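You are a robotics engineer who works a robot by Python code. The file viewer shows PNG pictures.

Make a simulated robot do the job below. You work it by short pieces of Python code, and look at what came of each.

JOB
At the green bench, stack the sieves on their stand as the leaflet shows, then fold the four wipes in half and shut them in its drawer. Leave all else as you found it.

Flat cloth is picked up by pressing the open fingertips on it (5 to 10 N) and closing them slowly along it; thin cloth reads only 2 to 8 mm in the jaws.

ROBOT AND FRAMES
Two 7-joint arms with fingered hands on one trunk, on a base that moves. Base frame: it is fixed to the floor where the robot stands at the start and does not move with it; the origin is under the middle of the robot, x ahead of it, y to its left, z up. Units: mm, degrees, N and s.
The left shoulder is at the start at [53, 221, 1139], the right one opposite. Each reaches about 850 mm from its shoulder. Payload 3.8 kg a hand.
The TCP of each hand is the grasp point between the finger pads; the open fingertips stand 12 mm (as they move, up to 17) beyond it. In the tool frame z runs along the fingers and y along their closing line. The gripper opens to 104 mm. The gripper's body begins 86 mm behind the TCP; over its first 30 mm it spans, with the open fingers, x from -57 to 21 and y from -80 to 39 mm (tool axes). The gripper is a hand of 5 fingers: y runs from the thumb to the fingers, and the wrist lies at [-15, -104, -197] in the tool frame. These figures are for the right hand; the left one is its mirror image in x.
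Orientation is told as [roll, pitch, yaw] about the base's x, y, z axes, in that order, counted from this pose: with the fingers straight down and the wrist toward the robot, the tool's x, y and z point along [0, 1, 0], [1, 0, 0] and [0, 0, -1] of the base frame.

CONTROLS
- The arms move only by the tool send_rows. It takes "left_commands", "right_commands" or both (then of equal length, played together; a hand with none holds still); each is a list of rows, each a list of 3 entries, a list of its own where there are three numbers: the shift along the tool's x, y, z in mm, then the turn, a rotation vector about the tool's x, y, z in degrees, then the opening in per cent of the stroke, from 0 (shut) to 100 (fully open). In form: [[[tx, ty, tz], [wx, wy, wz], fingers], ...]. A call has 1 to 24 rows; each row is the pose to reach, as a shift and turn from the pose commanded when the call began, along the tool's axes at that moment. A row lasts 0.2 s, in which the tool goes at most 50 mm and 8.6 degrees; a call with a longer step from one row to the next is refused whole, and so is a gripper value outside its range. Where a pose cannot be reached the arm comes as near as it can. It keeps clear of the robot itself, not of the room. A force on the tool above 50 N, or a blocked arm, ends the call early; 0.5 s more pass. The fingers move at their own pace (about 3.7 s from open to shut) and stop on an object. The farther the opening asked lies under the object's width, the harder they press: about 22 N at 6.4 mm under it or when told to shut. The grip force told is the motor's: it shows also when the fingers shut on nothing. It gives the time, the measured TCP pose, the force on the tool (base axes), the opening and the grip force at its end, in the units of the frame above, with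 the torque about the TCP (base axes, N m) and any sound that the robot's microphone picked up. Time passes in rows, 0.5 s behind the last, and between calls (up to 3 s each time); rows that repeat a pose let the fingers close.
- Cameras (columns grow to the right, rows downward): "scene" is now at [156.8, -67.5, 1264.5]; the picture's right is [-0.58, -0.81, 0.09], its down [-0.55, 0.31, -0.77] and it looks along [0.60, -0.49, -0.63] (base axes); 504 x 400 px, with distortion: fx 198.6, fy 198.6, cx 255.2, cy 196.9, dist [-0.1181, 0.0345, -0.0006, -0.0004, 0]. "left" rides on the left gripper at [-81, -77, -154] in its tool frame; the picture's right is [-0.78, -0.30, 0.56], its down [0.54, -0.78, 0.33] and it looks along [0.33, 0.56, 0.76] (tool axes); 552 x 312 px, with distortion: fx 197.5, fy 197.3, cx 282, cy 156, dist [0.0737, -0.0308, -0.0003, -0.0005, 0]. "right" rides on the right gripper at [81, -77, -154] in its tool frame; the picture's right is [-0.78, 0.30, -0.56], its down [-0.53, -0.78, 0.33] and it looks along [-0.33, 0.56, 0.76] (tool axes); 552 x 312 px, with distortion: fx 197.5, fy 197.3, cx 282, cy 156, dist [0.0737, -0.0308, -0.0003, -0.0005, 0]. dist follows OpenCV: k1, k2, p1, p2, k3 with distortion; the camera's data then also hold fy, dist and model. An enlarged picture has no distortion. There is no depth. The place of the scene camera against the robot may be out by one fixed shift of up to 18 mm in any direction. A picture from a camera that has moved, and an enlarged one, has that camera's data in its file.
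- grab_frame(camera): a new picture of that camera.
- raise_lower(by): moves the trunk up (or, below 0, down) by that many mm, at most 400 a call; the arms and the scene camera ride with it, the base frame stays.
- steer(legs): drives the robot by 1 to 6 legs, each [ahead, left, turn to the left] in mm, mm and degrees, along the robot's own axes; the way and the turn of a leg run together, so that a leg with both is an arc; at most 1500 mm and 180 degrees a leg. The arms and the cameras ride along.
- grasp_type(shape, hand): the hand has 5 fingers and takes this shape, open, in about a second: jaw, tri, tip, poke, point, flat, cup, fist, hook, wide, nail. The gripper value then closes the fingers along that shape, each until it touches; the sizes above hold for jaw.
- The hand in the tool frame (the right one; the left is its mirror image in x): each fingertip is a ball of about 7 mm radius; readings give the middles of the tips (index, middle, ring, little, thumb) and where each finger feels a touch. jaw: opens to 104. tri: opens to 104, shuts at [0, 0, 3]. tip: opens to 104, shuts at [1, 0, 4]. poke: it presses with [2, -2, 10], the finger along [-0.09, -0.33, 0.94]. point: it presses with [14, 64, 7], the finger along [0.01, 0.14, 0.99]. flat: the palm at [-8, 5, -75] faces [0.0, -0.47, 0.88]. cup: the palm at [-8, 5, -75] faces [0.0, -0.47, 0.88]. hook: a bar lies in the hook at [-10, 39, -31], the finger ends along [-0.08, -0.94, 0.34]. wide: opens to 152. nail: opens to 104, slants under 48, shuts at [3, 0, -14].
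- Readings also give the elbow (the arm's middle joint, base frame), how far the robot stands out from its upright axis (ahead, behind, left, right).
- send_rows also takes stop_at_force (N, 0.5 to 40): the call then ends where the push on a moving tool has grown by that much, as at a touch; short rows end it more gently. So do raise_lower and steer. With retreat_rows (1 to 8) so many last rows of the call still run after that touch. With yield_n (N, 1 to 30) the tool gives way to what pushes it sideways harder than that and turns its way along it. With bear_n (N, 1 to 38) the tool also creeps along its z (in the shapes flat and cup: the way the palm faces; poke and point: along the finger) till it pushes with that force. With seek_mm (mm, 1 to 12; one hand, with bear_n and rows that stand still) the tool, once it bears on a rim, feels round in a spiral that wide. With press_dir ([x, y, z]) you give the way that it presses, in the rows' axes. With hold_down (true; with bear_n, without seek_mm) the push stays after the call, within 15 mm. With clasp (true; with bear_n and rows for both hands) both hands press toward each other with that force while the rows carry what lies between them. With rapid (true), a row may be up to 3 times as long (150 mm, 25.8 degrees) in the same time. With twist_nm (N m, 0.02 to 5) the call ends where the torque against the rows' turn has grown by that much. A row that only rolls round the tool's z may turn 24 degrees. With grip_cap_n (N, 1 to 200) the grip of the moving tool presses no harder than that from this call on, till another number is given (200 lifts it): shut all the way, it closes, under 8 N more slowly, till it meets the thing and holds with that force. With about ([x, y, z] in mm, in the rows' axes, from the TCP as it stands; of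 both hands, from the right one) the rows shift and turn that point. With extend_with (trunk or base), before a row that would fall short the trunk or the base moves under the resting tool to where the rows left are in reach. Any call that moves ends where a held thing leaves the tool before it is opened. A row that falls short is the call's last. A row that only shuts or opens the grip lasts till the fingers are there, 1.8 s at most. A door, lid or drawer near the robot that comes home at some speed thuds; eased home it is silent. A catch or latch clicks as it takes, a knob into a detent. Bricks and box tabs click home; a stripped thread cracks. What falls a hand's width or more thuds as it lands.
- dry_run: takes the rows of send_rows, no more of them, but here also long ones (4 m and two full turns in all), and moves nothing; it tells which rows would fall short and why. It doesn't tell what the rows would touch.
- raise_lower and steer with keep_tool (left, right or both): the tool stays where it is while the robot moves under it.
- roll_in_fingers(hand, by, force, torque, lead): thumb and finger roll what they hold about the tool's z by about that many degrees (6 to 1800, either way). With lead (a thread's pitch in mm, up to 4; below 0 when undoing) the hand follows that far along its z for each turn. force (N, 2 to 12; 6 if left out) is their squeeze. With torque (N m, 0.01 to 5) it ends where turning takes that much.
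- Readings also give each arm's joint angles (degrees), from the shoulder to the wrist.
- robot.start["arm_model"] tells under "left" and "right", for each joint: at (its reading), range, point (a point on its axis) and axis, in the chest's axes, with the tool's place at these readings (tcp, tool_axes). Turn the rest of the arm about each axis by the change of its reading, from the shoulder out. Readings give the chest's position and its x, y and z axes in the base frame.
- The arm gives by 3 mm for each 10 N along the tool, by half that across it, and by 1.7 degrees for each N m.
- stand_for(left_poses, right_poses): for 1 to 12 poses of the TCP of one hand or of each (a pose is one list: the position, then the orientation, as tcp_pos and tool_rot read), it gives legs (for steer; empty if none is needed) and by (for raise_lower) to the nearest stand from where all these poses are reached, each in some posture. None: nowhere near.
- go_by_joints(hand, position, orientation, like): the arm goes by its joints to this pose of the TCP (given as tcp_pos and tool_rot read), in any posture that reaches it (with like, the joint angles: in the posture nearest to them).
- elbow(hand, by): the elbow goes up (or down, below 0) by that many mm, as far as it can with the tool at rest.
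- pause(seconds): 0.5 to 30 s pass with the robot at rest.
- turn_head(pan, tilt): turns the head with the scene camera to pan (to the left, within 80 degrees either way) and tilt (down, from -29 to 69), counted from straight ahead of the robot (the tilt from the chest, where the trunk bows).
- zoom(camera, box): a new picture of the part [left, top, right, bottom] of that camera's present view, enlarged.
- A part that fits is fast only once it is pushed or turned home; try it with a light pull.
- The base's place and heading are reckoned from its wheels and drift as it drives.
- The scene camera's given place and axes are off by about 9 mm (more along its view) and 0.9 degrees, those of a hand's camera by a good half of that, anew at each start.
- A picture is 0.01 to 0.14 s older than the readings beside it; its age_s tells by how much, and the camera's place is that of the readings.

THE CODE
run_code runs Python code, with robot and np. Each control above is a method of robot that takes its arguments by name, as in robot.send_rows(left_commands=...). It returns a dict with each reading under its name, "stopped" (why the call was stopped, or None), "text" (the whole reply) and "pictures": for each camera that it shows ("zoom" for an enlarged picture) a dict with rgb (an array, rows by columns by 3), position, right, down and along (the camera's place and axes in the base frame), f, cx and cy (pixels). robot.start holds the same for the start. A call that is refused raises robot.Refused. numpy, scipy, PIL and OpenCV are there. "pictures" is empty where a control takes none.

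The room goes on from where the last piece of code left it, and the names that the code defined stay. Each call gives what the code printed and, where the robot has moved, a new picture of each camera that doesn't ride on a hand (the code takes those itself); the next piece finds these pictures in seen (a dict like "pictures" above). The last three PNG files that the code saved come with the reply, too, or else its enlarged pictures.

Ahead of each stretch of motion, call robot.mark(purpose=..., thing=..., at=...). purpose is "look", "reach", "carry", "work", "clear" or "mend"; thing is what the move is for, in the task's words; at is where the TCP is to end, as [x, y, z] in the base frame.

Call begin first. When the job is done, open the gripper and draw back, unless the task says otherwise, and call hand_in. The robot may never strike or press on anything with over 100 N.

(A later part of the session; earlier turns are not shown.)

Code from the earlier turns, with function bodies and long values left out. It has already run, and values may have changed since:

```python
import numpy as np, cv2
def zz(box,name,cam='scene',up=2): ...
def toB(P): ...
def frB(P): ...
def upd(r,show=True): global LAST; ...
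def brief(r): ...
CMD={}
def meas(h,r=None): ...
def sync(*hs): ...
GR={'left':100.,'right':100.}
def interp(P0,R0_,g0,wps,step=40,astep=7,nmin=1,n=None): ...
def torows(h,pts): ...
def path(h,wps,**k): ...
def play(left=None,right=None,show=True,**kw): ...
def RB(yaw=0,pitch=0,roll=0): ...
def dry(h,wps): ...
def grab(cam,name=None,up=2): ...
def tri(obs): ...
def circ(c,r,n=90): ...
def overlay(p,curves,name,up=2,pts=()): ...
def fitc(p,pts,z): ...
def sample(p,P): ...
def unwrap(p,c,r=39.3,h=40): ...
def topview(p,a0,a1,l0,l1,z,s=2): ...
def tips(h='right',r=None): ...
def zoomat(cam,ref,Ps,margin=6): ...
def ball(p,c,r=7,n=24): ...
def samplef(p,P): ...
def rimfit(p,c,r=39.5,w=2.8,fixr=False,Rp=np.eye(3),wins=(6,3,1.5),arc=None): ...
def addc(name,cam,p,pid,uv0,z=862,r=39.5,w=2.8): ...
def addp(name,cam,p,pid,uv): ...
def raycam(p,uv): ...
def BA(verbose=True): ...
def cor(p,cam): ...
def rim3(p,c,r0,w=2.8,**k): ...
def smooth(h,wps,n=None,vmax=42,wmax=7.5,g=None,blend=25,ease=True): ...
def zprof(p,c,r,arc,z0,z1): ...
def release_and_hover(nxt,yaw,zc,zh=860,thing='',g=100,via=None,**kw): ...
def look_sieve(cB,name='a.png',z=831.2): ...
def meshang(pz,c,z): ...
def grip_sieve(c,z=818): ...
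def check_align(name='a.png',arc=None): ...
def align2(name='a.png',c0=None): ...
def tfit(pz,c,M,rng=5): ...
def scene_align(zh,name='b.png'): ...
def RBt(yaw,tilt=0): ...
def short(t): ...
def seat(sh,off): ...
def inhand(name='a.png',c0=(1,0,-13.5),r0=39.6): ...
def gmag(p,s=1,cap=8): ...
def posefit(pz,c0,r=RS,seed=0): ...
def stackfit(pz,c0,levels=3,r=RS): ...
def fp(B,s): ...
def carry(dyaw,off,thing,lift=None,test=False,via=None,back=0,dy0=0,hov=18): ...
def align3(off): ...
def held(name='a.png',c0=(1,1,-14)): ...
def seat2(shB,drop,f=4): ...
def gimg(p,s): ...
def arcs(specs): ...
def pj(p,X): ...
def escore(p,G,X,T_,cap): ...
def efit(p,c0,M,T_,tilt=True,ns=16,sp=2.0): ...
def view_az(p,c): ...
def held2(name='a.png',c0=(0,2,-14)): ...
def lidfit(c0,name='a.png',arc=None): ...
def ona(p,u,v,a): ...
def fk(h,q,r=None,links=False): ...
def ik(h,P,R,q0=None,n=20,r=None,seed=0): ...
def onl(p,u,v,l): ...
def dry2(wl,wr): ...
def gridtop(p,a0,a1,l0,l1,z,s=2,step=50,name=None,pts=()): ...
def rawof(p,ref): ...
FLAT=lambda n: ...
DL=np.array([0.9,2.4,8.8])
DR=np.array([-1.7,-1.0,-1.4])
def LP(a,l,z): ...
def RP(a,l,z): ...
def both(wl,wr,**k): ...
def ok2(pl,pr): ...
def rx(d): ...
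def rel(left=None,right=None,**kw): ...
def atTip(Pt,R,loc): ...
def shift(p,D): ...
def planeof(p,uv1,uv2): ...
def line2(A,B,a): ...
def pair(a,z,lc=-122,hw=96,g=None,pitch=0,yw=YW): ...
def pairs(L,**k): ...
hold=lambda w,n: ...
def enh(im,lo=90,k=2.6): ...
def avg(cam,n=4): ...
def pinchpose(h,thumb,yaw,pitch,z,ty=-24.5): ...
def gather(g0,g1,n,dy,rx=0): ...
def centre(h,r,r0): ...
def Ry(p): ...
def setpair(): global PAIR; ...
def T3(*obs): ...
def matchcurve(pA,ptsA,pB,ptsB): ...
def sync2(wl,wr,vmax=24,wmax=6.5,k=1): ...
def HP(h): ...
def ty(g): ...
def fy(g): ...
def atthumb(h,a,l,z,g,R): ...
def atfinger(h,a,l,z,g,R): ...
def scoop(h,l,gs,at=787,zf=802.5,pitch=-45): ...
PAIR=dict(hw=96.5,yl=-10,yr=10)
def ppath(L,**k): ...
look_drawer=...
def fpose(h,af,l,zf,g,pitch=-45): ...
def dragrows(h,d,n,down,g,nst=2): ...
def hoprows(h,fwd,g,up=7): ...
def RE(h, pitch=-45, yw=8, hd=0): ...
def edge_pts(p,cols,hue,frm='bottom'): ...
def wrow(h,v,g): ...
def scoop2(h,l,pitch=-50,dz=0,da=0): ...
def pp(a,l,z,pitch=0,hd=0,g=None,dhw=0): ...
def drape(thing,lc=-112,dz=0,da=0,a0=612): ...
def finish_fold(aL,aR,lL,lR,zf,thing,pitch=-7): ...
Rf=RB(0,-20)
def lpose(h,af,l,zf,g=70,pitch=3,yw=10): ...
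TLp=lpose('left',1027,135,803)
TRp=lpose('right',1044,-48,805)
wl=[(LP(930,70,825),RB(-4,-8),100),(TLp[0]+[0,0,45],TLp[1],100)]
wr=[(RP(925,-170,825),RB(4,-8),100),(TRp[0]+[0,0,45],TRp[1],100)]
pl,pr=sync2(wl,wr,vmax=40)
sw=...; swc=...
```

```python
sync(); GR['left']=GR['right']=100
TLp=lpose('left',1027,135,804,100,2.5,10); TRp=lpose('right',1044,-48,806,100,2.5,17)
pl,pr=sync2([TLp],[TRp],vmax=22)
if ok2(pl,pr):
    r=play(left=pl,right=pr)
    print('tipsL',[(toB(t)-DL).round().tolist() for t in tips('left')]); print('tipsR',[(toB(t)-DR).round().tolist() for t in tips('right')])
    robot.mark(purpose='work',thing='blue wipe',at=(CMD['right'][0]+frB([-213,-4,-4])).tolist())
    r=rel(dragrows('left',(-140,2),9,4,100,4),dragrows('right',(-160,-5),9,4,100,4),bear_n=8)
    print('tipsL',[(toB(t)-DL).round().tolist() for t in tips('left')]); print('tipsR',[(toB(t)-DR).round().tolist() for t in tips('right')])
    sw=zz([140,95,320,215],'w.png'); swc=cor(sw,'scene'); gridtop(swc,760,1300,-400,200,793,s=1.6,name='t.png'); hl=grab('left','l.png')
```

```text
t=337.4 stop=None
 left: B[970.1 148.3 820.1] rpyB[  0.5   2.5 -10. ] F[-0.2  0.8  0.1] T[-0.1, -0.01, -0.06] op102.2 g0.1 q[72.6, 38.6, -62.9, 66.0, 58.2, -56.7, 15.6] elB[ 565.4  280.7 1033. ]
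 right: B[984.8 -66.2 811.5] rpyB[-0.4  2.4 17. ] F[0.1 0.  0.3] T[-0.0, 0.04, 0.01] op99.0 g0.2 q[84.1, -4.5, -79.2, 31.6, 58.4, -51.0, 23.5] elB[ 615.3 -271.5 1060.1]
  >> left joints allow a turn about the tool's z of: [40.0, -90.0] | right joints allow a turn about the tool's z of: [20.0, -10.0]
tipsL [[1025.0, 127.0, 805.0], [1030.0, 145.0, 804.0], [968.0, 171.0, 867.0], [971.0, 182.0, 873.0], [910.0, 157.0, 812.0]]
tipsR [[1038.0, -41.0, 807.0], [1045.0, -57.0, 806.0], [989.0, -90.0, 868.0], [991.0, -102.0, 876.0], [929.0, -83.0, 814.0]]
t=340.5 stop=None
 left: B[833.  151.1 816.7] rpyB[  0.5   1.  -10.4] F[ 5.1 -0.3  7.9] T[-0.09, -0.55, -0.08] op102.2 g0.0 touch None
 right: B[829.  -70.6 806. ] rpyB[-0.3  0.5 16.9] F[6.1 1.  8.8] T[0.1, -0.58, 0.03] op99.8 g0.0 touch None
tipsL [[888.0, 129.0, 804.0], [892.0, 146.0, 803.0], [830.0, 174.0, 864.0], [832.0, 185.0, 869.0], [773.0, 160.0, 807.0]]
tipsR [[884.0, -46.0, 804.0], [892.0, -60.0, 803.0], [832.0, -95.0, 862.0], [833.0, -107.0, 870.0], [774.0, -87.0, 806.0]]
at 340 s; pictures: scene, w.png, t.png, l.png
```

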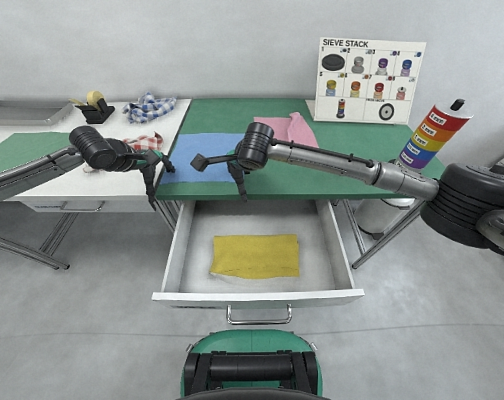

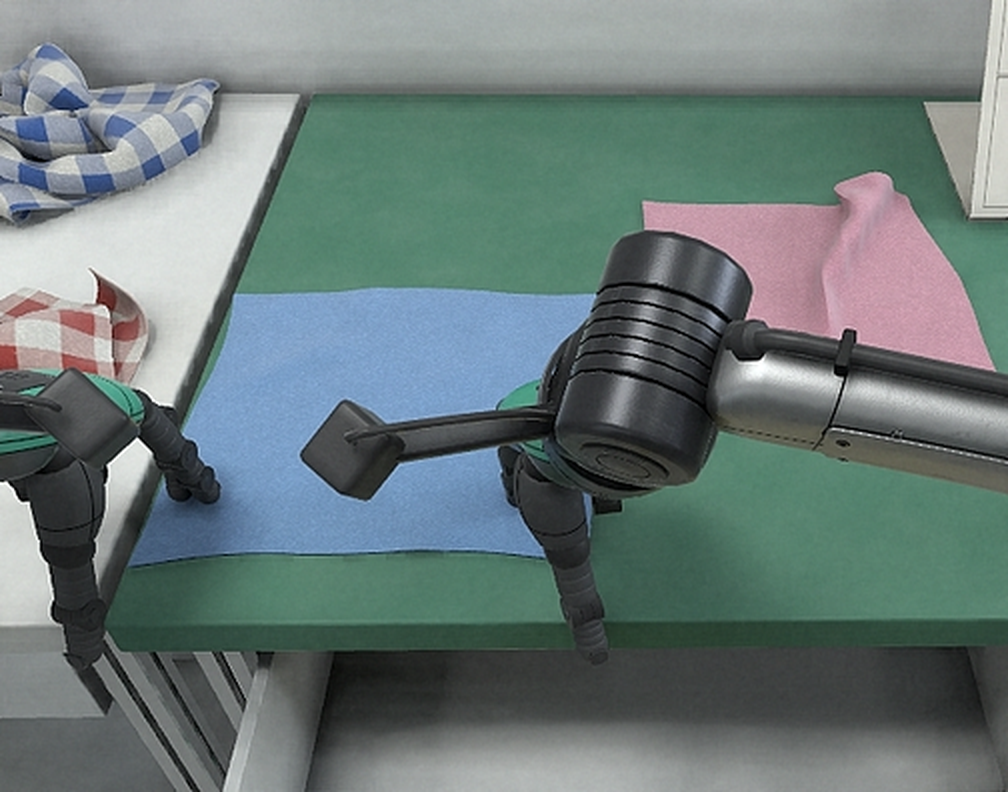

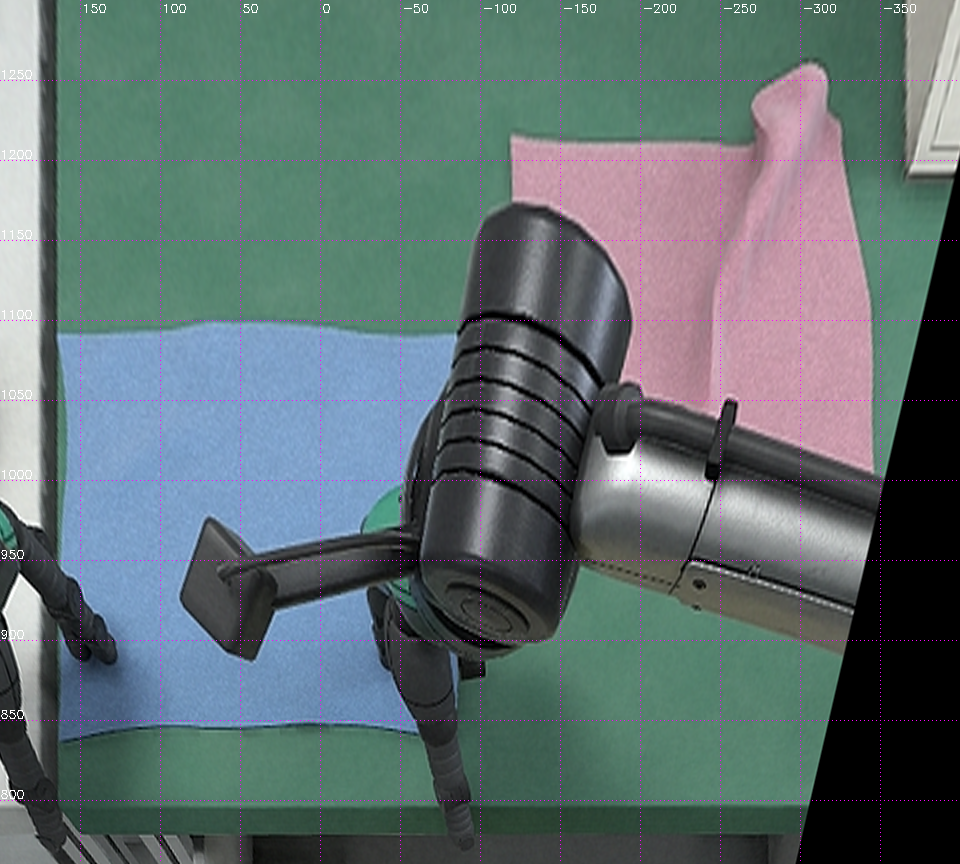

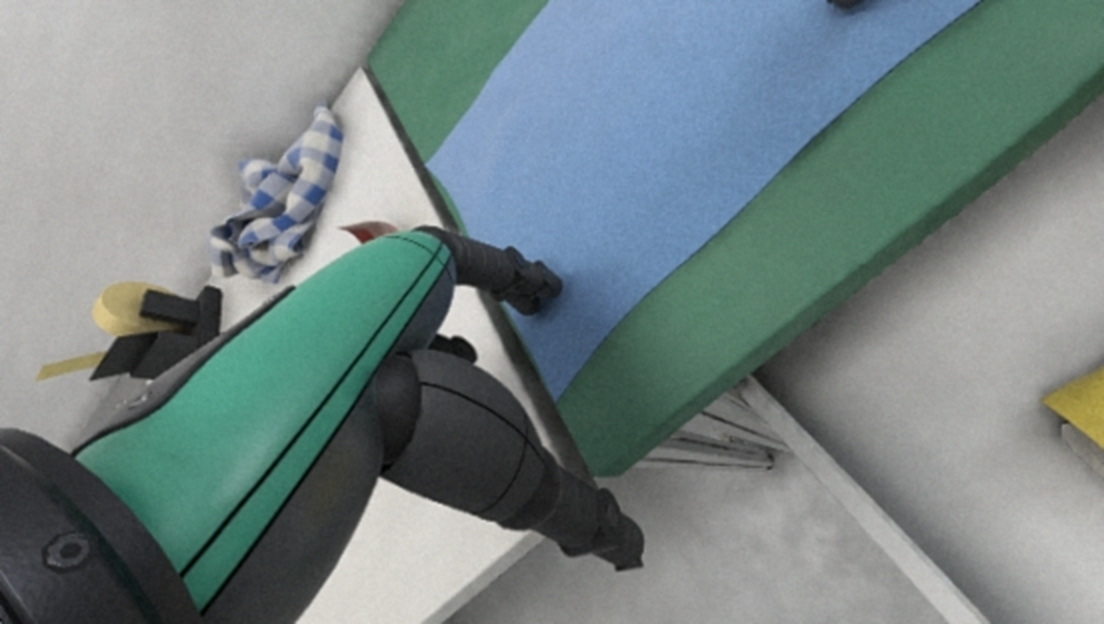

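```python
r=rel(dragrows('left',(-60,0),5,0,100,0),dragrows('right',(-60,0),5,0,100,0),bear_n=8)
def unload(g):
    return rel([wrow('left',v,g) for v in ([3,0,9],[5,0,20])],[wrow('right',v,g) for v in ([3,0,9],[5,0,20])])
r=unload(100)
def swing(lL,lR):
    W={}
    for h,l in (('left',lL),('right',lR)):
        W[h]=[fpose(h,828,l,814,75,-25),fpose(h,826,l,810,65,-50)]
    return sync2(W['left'],W['right'],vmax=30,wmax=7.8)
pl,pr=swing(136,-58)
print(len(pl),[(toB(p[0]+p[1]@np.array([0,ty(p[2]),3]))-DL).round().tolist() for p in pl])
if ok2(pl,pr):
    robot.mark(purpose='reach',thing='blue wipe',at=pr[-1][0].tolist())
    r=play(left=pl,right=pr)
    print('tipsL',[(toB(t)-DL).round().tolist() for t in tips('left')]); print('tipsR',[(toB(t)-DR).round().tolist() for t in tips('right')])
    sd=zz([140,150,280,240],'s.png'); hl=grab('left','l.png'); hr=grab('right','r.png')
```

```text
t=342.0 stop=None
 left: B[773.1 150.6 816.8] rpyB[  0.5   1.3 -10.4] F[4.  0.3 6.6] T[-0.17, -0.45, -0.11] op101.1 g0.1 touch None
 right: B[768.9 -70.3 807.6] rpyB[-0.3  1.  17.1] F[3.6 2.  7. ] T[0.05, -0.48, 0.06] op98.3 g0.1 touch None
t=342.9 stop=None
 left: B[775.2 151.5 832.4] rpyB[  0.4   2.5 -10.4] F[-0.1  0.8 -0.3] T[-0.11, -0.04, -0.06] op101.8 g0.1 touch None
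 right: B[770.4 -71.3 822.7] rpyB[-0.2  2.3 16.9] F[ 0.4  0.1 -0.2] T[-0.02, 0.05, 0.01] op99.8 g0.0 touch None
9 [[730.0, 155.0, 816.0], [733.0, 151.0, 805.0], [737.0, 147.0, 793.0], [741.0, 143.0, 782.0], [751.0, 140.0, 774.0], [757.0, 140.0, 765.0], [764.0, 140.0, 757.0], [770.0, 140.0, 750.0], [773.0, 140.0, 747.0]]
t=345.4 stop=None
 left: B[797.4 137.7 789.1] rpyB[  0.6 -49.9  -8.2] F[-0.1  0.9 -0.1] T[-0.01, 0.02, -0.17] op67.9 g0.1 q[20.1, 68.1, -57.2, 114.5, -66.7, -46.3, 124.7] elB[ 382.3  382.4 1003.1]
 right: B[795.2 -58.8 780.1] rpyB[ -1.2 -49.8   8.9] F[ 0.6 -0.2  0.1] T[0.01, 0.07, 0.07] op68.9 g0.1 q[59.5, 22.7, -102.2, 99.6, -43.0, -79.0, 106.4] elB[ 544.9 -408.6  945. ]
  >> left joints allow a turn about the tool's z of: [60.0, -200.0] | right joints allow a turn about the tool's z of: [120.0, -120.0]
tipsL [[824.0, 123.0, 809.0], [827.0, 140.0, 809.0], [753.0, 166.0, 810.0], [750.0, 179.0, 814.0], [772.0, 139.0, 746.0]]
tipsR [[825.0, -45.0, 810.0], [827.0, -63.0, 811.0], [754.0, -89.0, 812.0], [750.0, -100.0, 817.0], [773.0, -61.0, 747.0]]
at 345 s; pictures: scene, s.png, l.png, r.png
```

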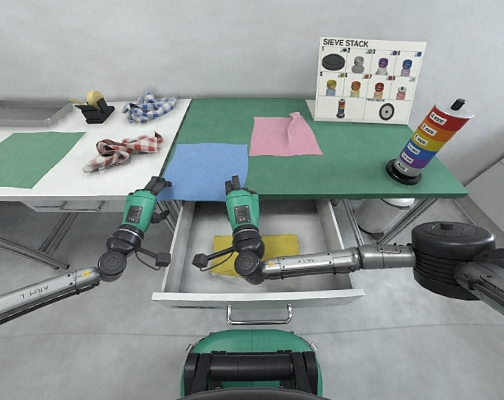

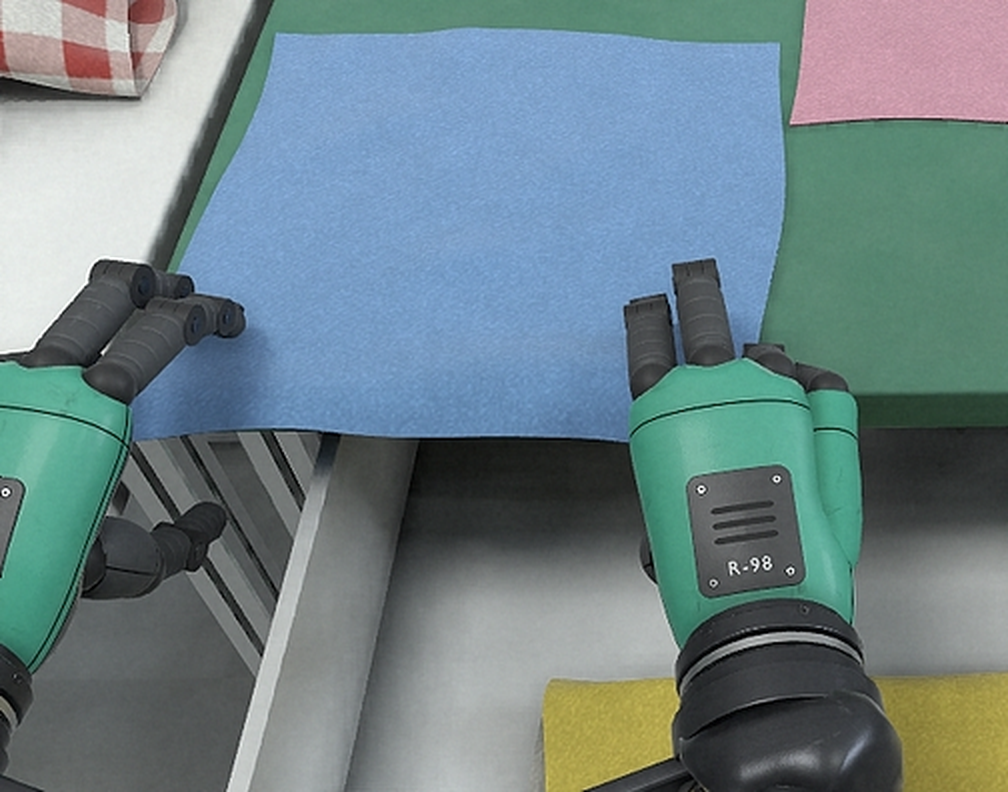

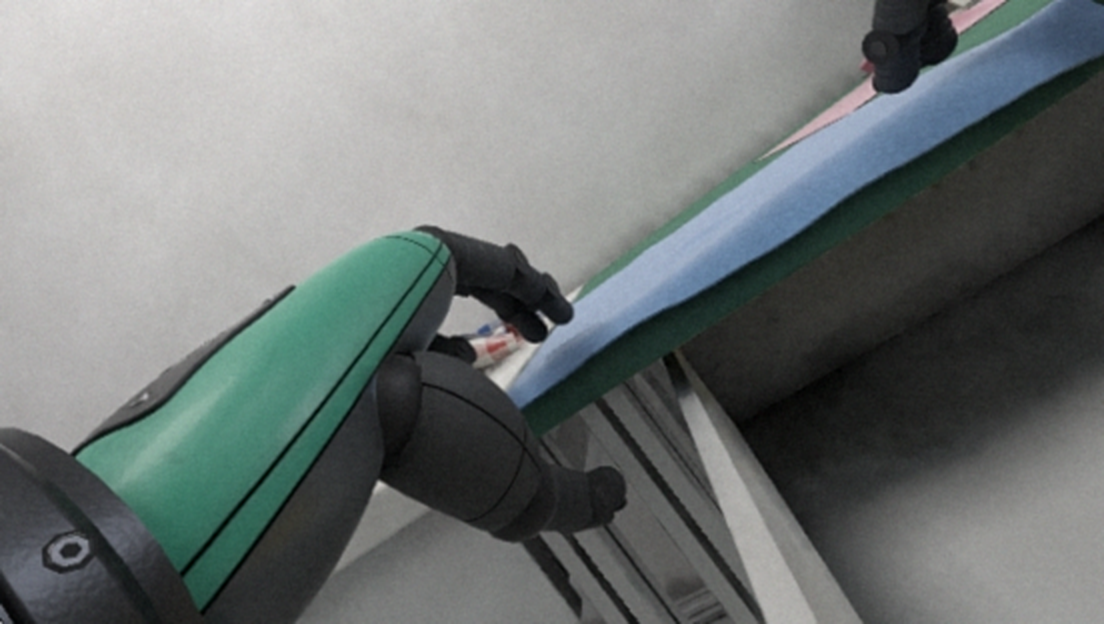

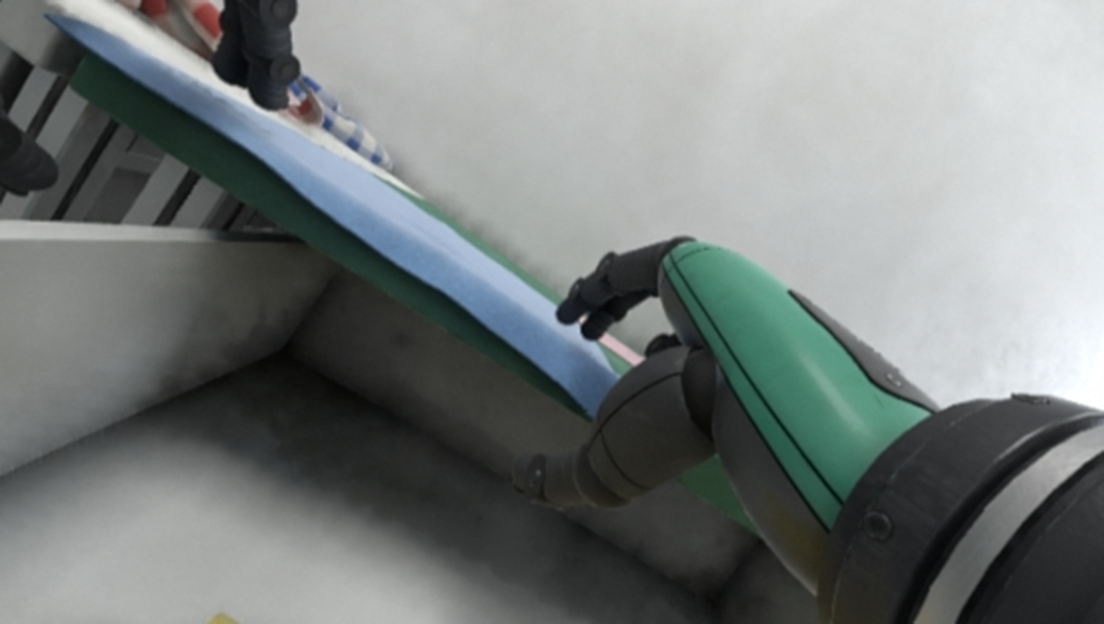

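```python
sdc=cor(sd,'scene'); hlc=shift(cor(hl,'left'),DL); hrc=shift(cor(hr,'right'),DR)
_=matchcurve(sdc,[(135,440),(180,435),(400,437),(600,439),(630,442)],hrc,[(46,15),(100,58),(170,103),(250,153),(300,194),(370,246),(450,296),(500,337),(550,378),(594,417)])
def scoop3(h,l,pitch=-50,dz=0,da=0):
    R=RE(h,pitch); out=[]
    for a,z,g in [(779,750,60),(785,754,55),(788,758,50),(788,762,45),(788,766,40),(787,770,34),(786,774,29),(785,778,23),(784,782,18),(783,786,12),(783,789,6),(784,792,0),(784,792,0)]:
        t=toB(R@np.array([0,ty(g),3.0])*1000)/1000
        out.append((HP(h)(a+da-t[0],l,z+dz-t[2]),R,g))
    return out
sync()
pl=scoop3('left',135,dz=0,da=1); pr=scoop3('right',-59,dz=1.5)
print([(toB(p[0]+p[1]@np.array([0,fy(p[2]),4]))-DL).round().tolist() for p in pl])
if ok2(pl,pr):
    r=play(left=pl,right=pr)
    print(r['left_fingertips'],r['right_fingertips'])
    sd=zz([140,170,260,230],'s.png'); hl=zz([220,130,380,240],'l.png',cam='left'); hr=zz([190,130,350,240],'r.png',cam='right')
```

```text
(135, 440) [67. 32.] [777. 152. 790.] [0.1, 0.1]
(180, 435) [119.  70.] [780. 136. 789.] [0.1, 0.1]
(400, 437) [350. 231.] [779.  52. 789.] [0.1, 0.1]
(600, 439) [516. 350.] [779. -26. 786.] [0.1, 0.1]
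(630, 442) [537. 368.] [778. -37. 786.] [0.1, 0.1]
[[830.0, 131.0, 809.0], [833.0, 131.0, 809.0], [832.0, 131.0, 809.0], [829.0, 132.0, 809.0], [826.0, 132.0, 809.0], [821.0, 132.0, 808.0], [817.0, 132.0, 808.0], [812.0, 133.0, 807.0], [807.0, 133.0, 807.0], [802.0, 133.0, 806.0], [798.0, 134.0, 805.0], [795.0, 134.0, 803.0], [795.0, 134.0, 803.0]]
t=348.5 stop=None
 left: B[789.3 137.9 809.2] rpyB[  1.3 -49.9  -8.8] F[0.4 0.9 1. ] T[-0.02, -0.04, -0.18] op0.0 g0.0 q[19.3, 71.5, -56.1, 119.2, -63.7, -47.4, 122.3] elB[ 377.5  390.4 1018. ]
 right: B[785.3 -60.8 800.4] rpyB[ -1.2 -49.8   8.8] F[ 0.7 -0.9  2.5] T[0.01, 0.0, 0.07] op0.0 g0.0 q[59.6, 24.5, -100.9, 104.7, -42.3, -80.7, 103.1] elB[ 543.4 -417.5  947.8]
  >> left joints allow a turn about the tool's z of: [50.0, -200.0] | right joints allow a turn about the tool's z of: [130.0, -120.0]
[[-10.0, 3.4, 4.2], [9.0, 5.5, 3.5], [24.6, -7.7, -55.3], [37.3, -7.9, -62.2], [0.9, -9.0, 3.4]] [[8.8, 5.7, 3.9], [-9.2, 8.2, 4.7], [-25.0, -7.0, -54.8], [-37.1, -7.9, -61.6], [0.6, -10.1, 4.0]]
at 349 s; pictures: scene, s.png, l.png, r.png
```

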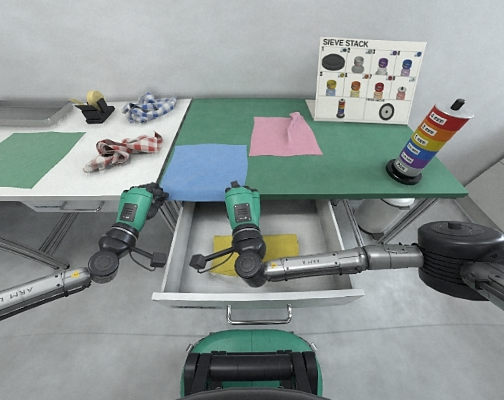

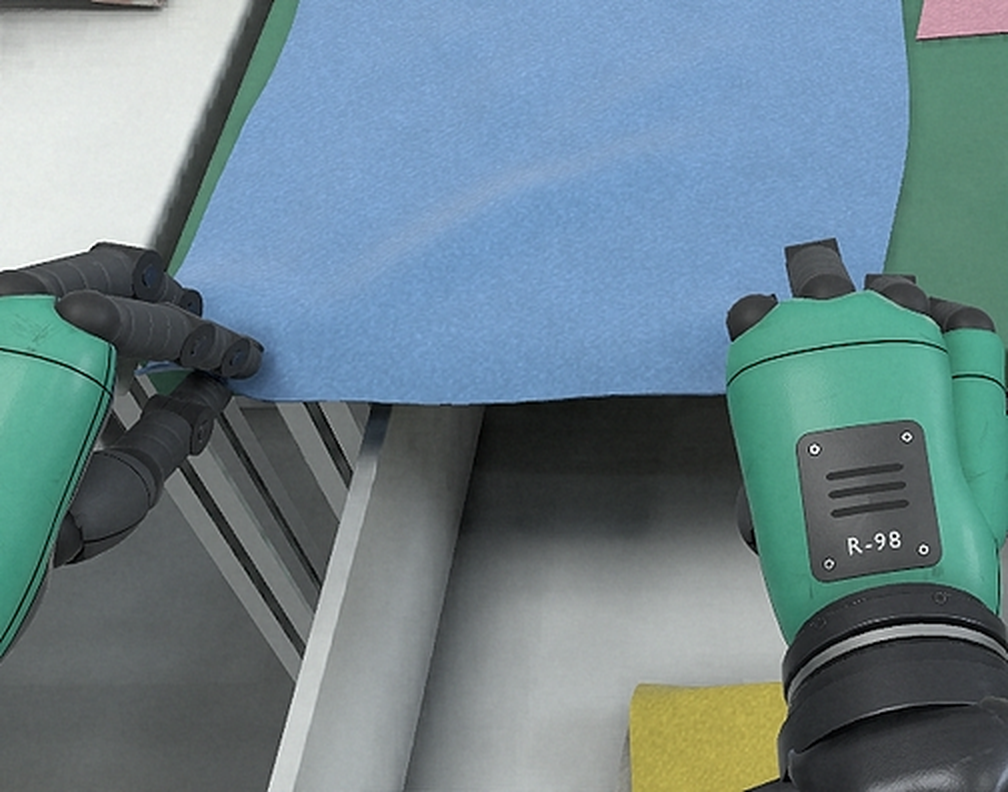

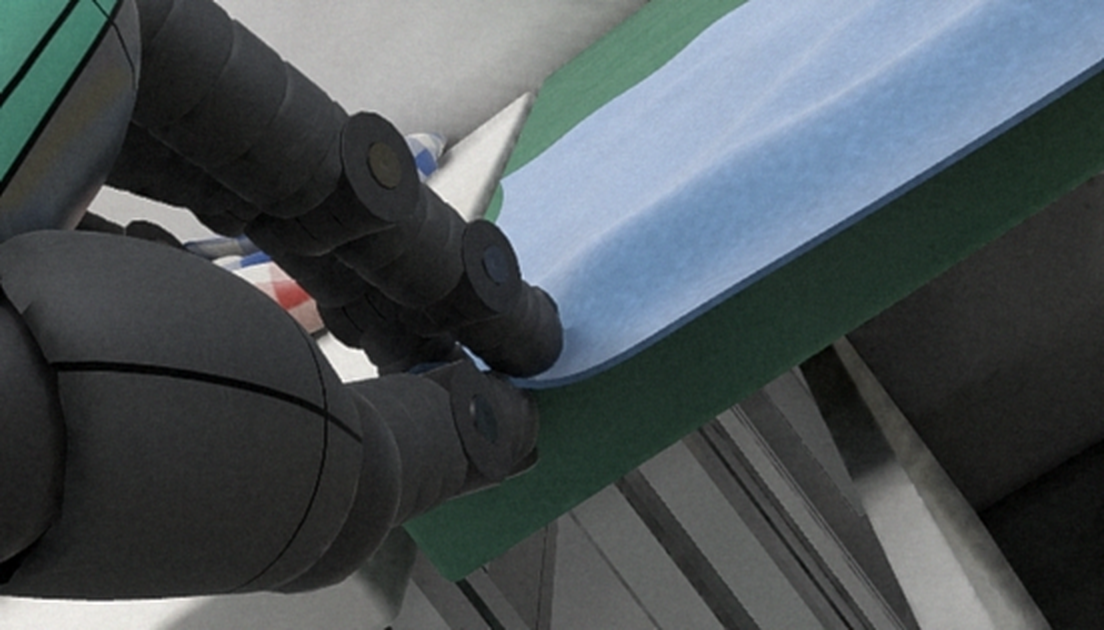

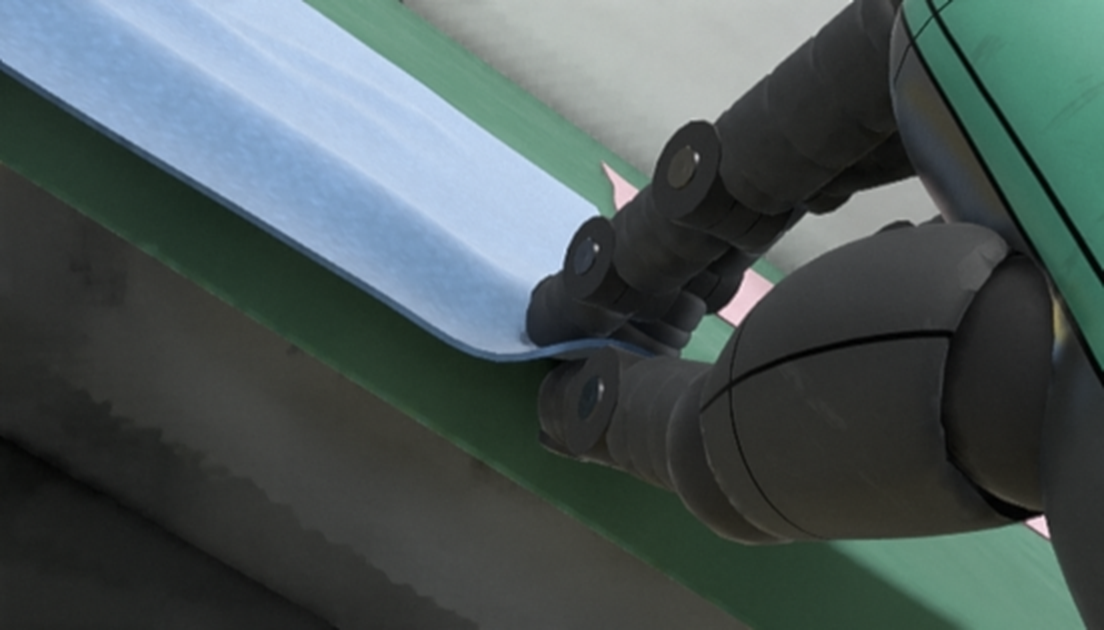

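```python
PAIR['hw']=95
L=[(781,38,830,-50),(768,38,890,-34)]
pl,pr=ppath(L,vmax=26,wmax=7,k=1.2)
pl=[(CMD['left'][0],CMD['left'][1],0)]+pl; pr=[(CMD['right'][0],CMD['right'][1],0)]+pr
if ok2(pl,pr):
    robot.mark(purpose='carry',thing='blue wipe',at=RP(606,-207,930).tolist())
    r=play(left=pl,right=pr)
    print(r['left_fingertips'],r['right_fingertips'])
    hl=zz([220,110,400,240],'l.png',cam='left'); hr=zz([170,110,350,240],'r.png',cam='right')
```

```text
t=350.8 stop=None
 left: B[769.1 135.  899.3] rpyB[ -1.6 -34.2  -6.9] F[ 0.  -0.7 -0.5] T[-0.08, -0.04, -0.2] op0.0 g22.1 q[29.1, 88.9, -47.7, 139.0, -13.0, -43.1, 96.6] elB[ 369.8  413.1 1109.9]
 right: B[766.5 -58.1 888.3] rpyB[  2.  -34.1   6.7] F[ 0.2  1.9 -0.2] T[0.03, 0.01, 0.0] op0.0 g22.0 q[66.4, 27.5, -87.6, 122.5, -12.2, -86.0, 85.6] elB[ 563.1 -432.   983. ]
  >> left joints allow a turn about the tool's z of: [310.0, -110.0] | right joints allow a turn about the tool's z of: [70.0, -100.0]
[[-8.2, 3.3, 3.8], [9.3, 2.4, 2.6], [24.9, -4.7, -64.7], [36.8, -6.3, -69.9], [1.4, -5.3, 3.1]] [[8.6, 2.2, 4.2], [-8.4, 6.1, 5.2], [-24.8, -4.2, -66.0], [-36.5, -6.0, -70.8], [-1.4, -6.3, 4.6]]
at 351 s; pictures: scene, l.png, r.png
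```

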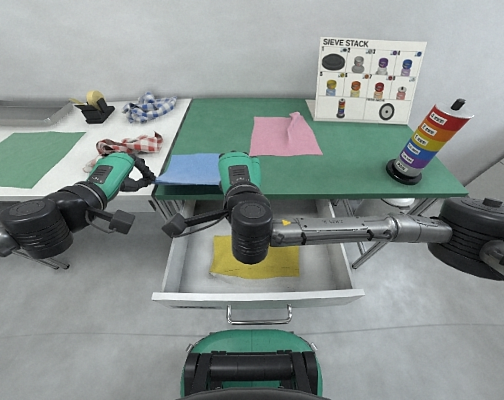

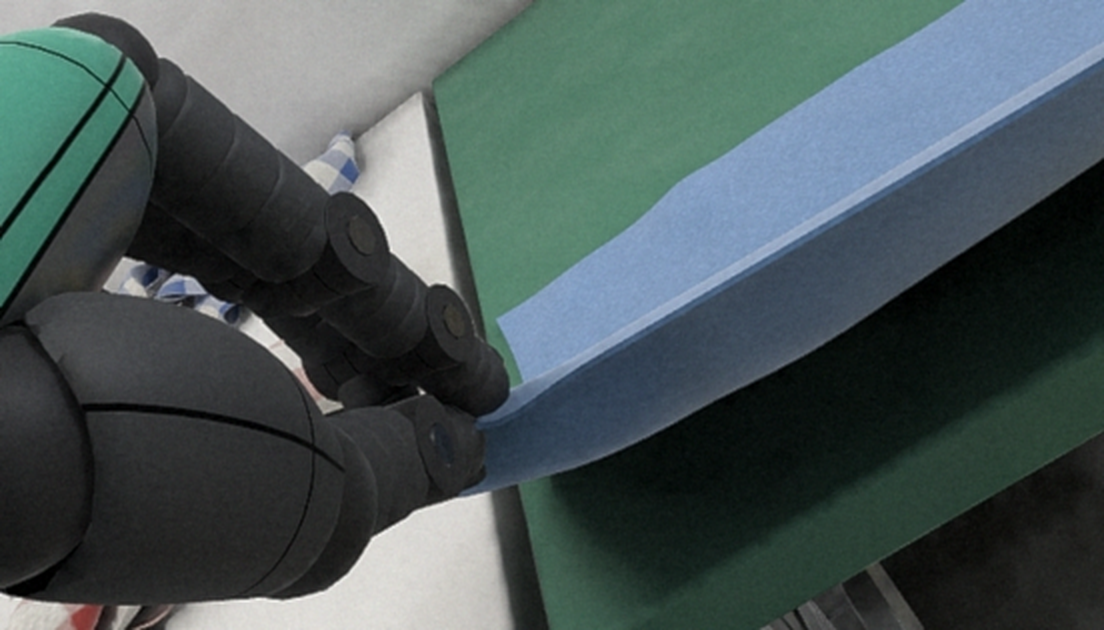

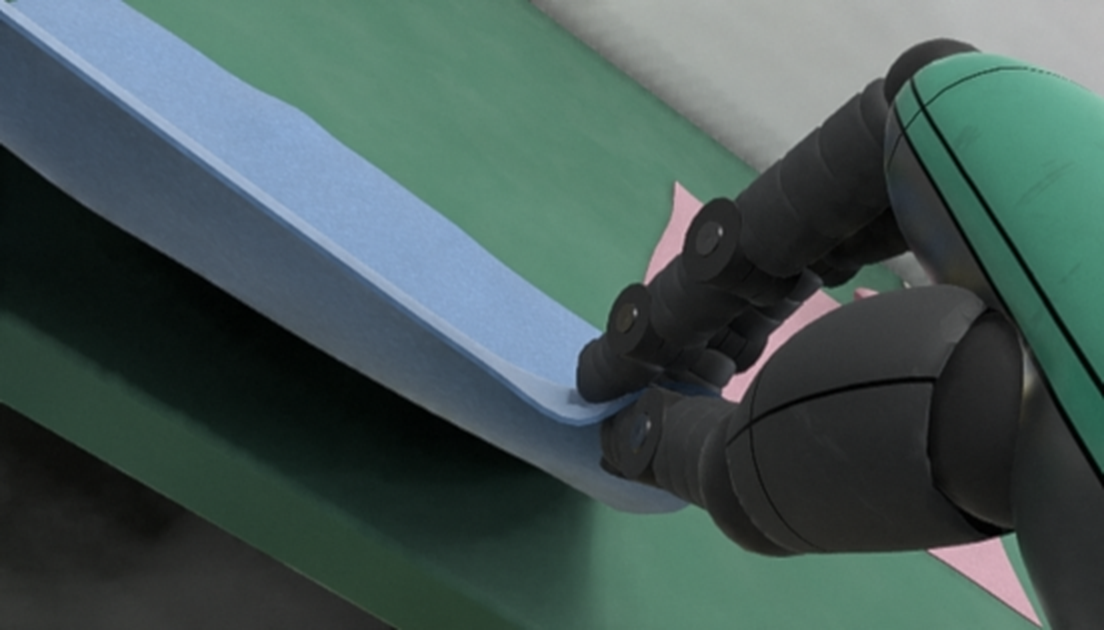

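```python
PAIR['hw']=93.5
L=[(735,35,1005,-6),(697,-15,1034,10),(650,-95,1015,22),(606,-114,944,33)]
pl,pr=ppath(L,vmax=28,wmax=7,k=1.5)
if ok2(pl,pr):
    r=play(left=pl,right=pr)
    sd=zz([160,180,350,330],'s.png'); hl=grab('left','l.png'); hr=grab('right','r.png')
```

```text
t=354.4 stop=None
 left: B[606.8 -18.8 952.8] rpyB[-9.2 32.3 -6.9] F[-0.1 -1.1 -0.1] T[-0.14, -0.07, 0.03] op0.0 g22.0 q[76.8, 49.4, -59.6, 132.4, 85.2, -100.7, 77.0] elB[ 540.2  325.3 1064. ]
 right: B[ 604.4 -208.7  942.2] rpyB[ 9.5 32.3  6.6] F[ 0.1  1.5 -0.1] T[0.05, -0.02, -0.03] op0.0 g21.7 q[77.8, 56.2, -62.1, 134.0, 86.4, -96.2, 72.6] elB[ 508.7 -550.1 1075.9]
  >> left joints allow a turn about the tool's z of: [220.0, -130.0] | right joints allow a turn about the tool's z of: [140.0, -220.0]
at 355 s; pictures: scene, s.png, l.png, r.png
```

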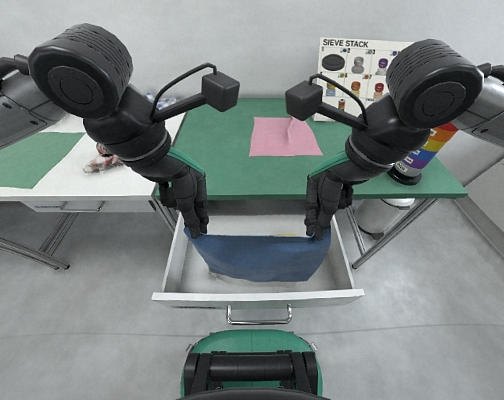

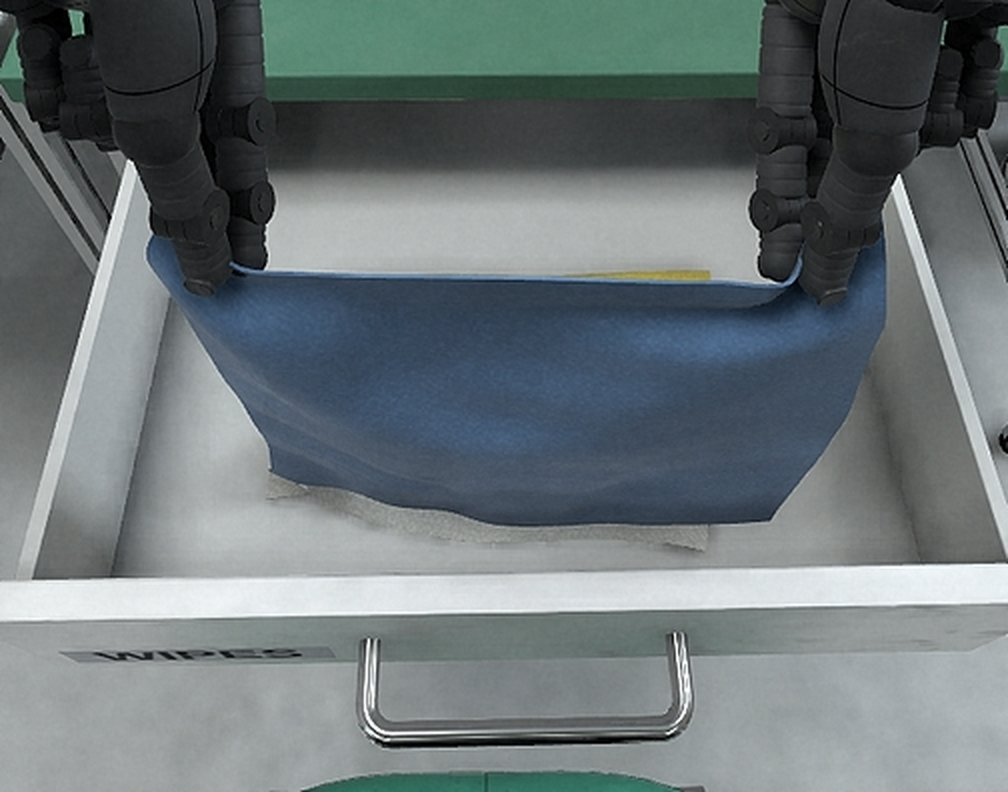

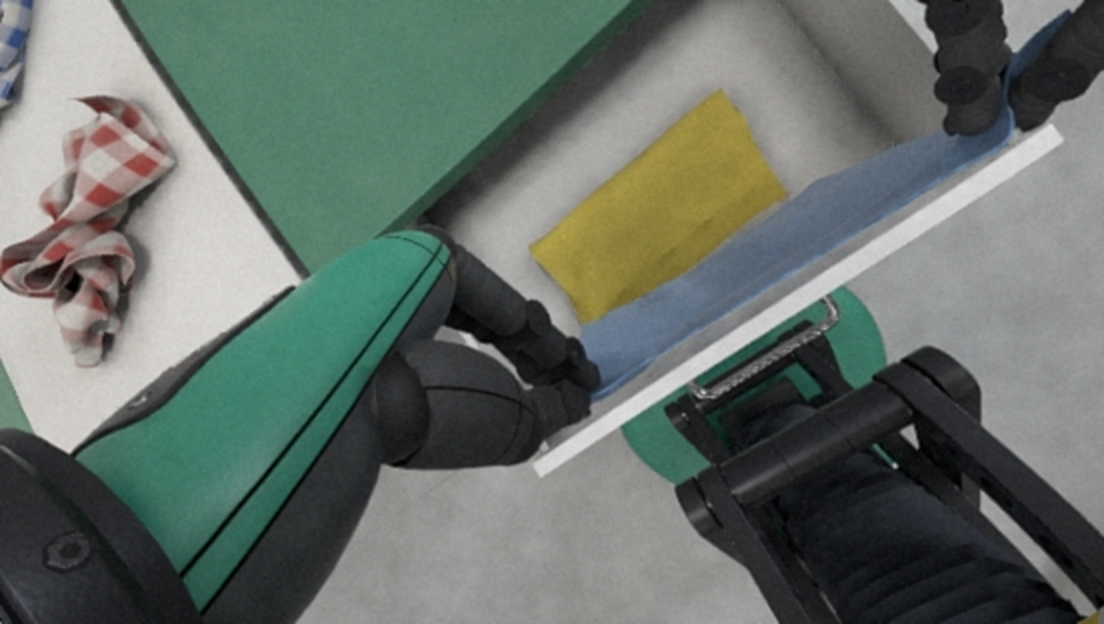

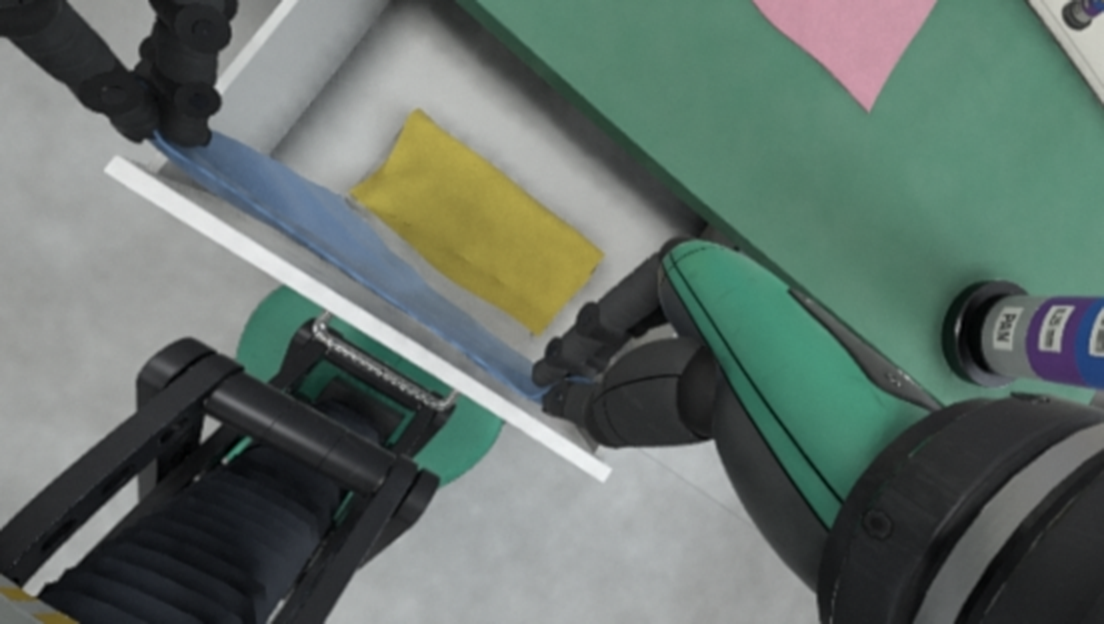

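```python
sync(); PAIR['hw']=92.5
r=drape('blue wipe',lc=-111,dz=20,da=2)
look_drawer(674,10,1.3)
```

```text
t=359.7 stop=None
 left: B[694.1 -14.3 763.8] rpyB[-5.6  0.  -5.3] F[ 0.1 -0.3 -0.1] T[-0.12, 0.0, -0.08] op0.0 g22.5 q[55.7, 53.8, -80.1, 129.4, 19.4, -70.4, 79.1] elB[486.4 338.9 999. ]
 right: B[ 691.2 -204.7  754. ] rpyB[ 5.7 -0.1  5.9] F[ 0.   1.2 -0.2] T[0.02, 0.01, -0.01] op0.0 g22.2 q[56.2, 56.9, -82.0, 129.1, 19.3, -65.7, 78.2] elB[ 469.6 -550.4 1007. ]
  >> left joints allow a turn about the tool's z of: [240.0, -100.0] | right joints allow a turn about the tool's z of: [100.0, -50.0]
at 360 s; pictures: scene, s.png, l.png, r.png
```

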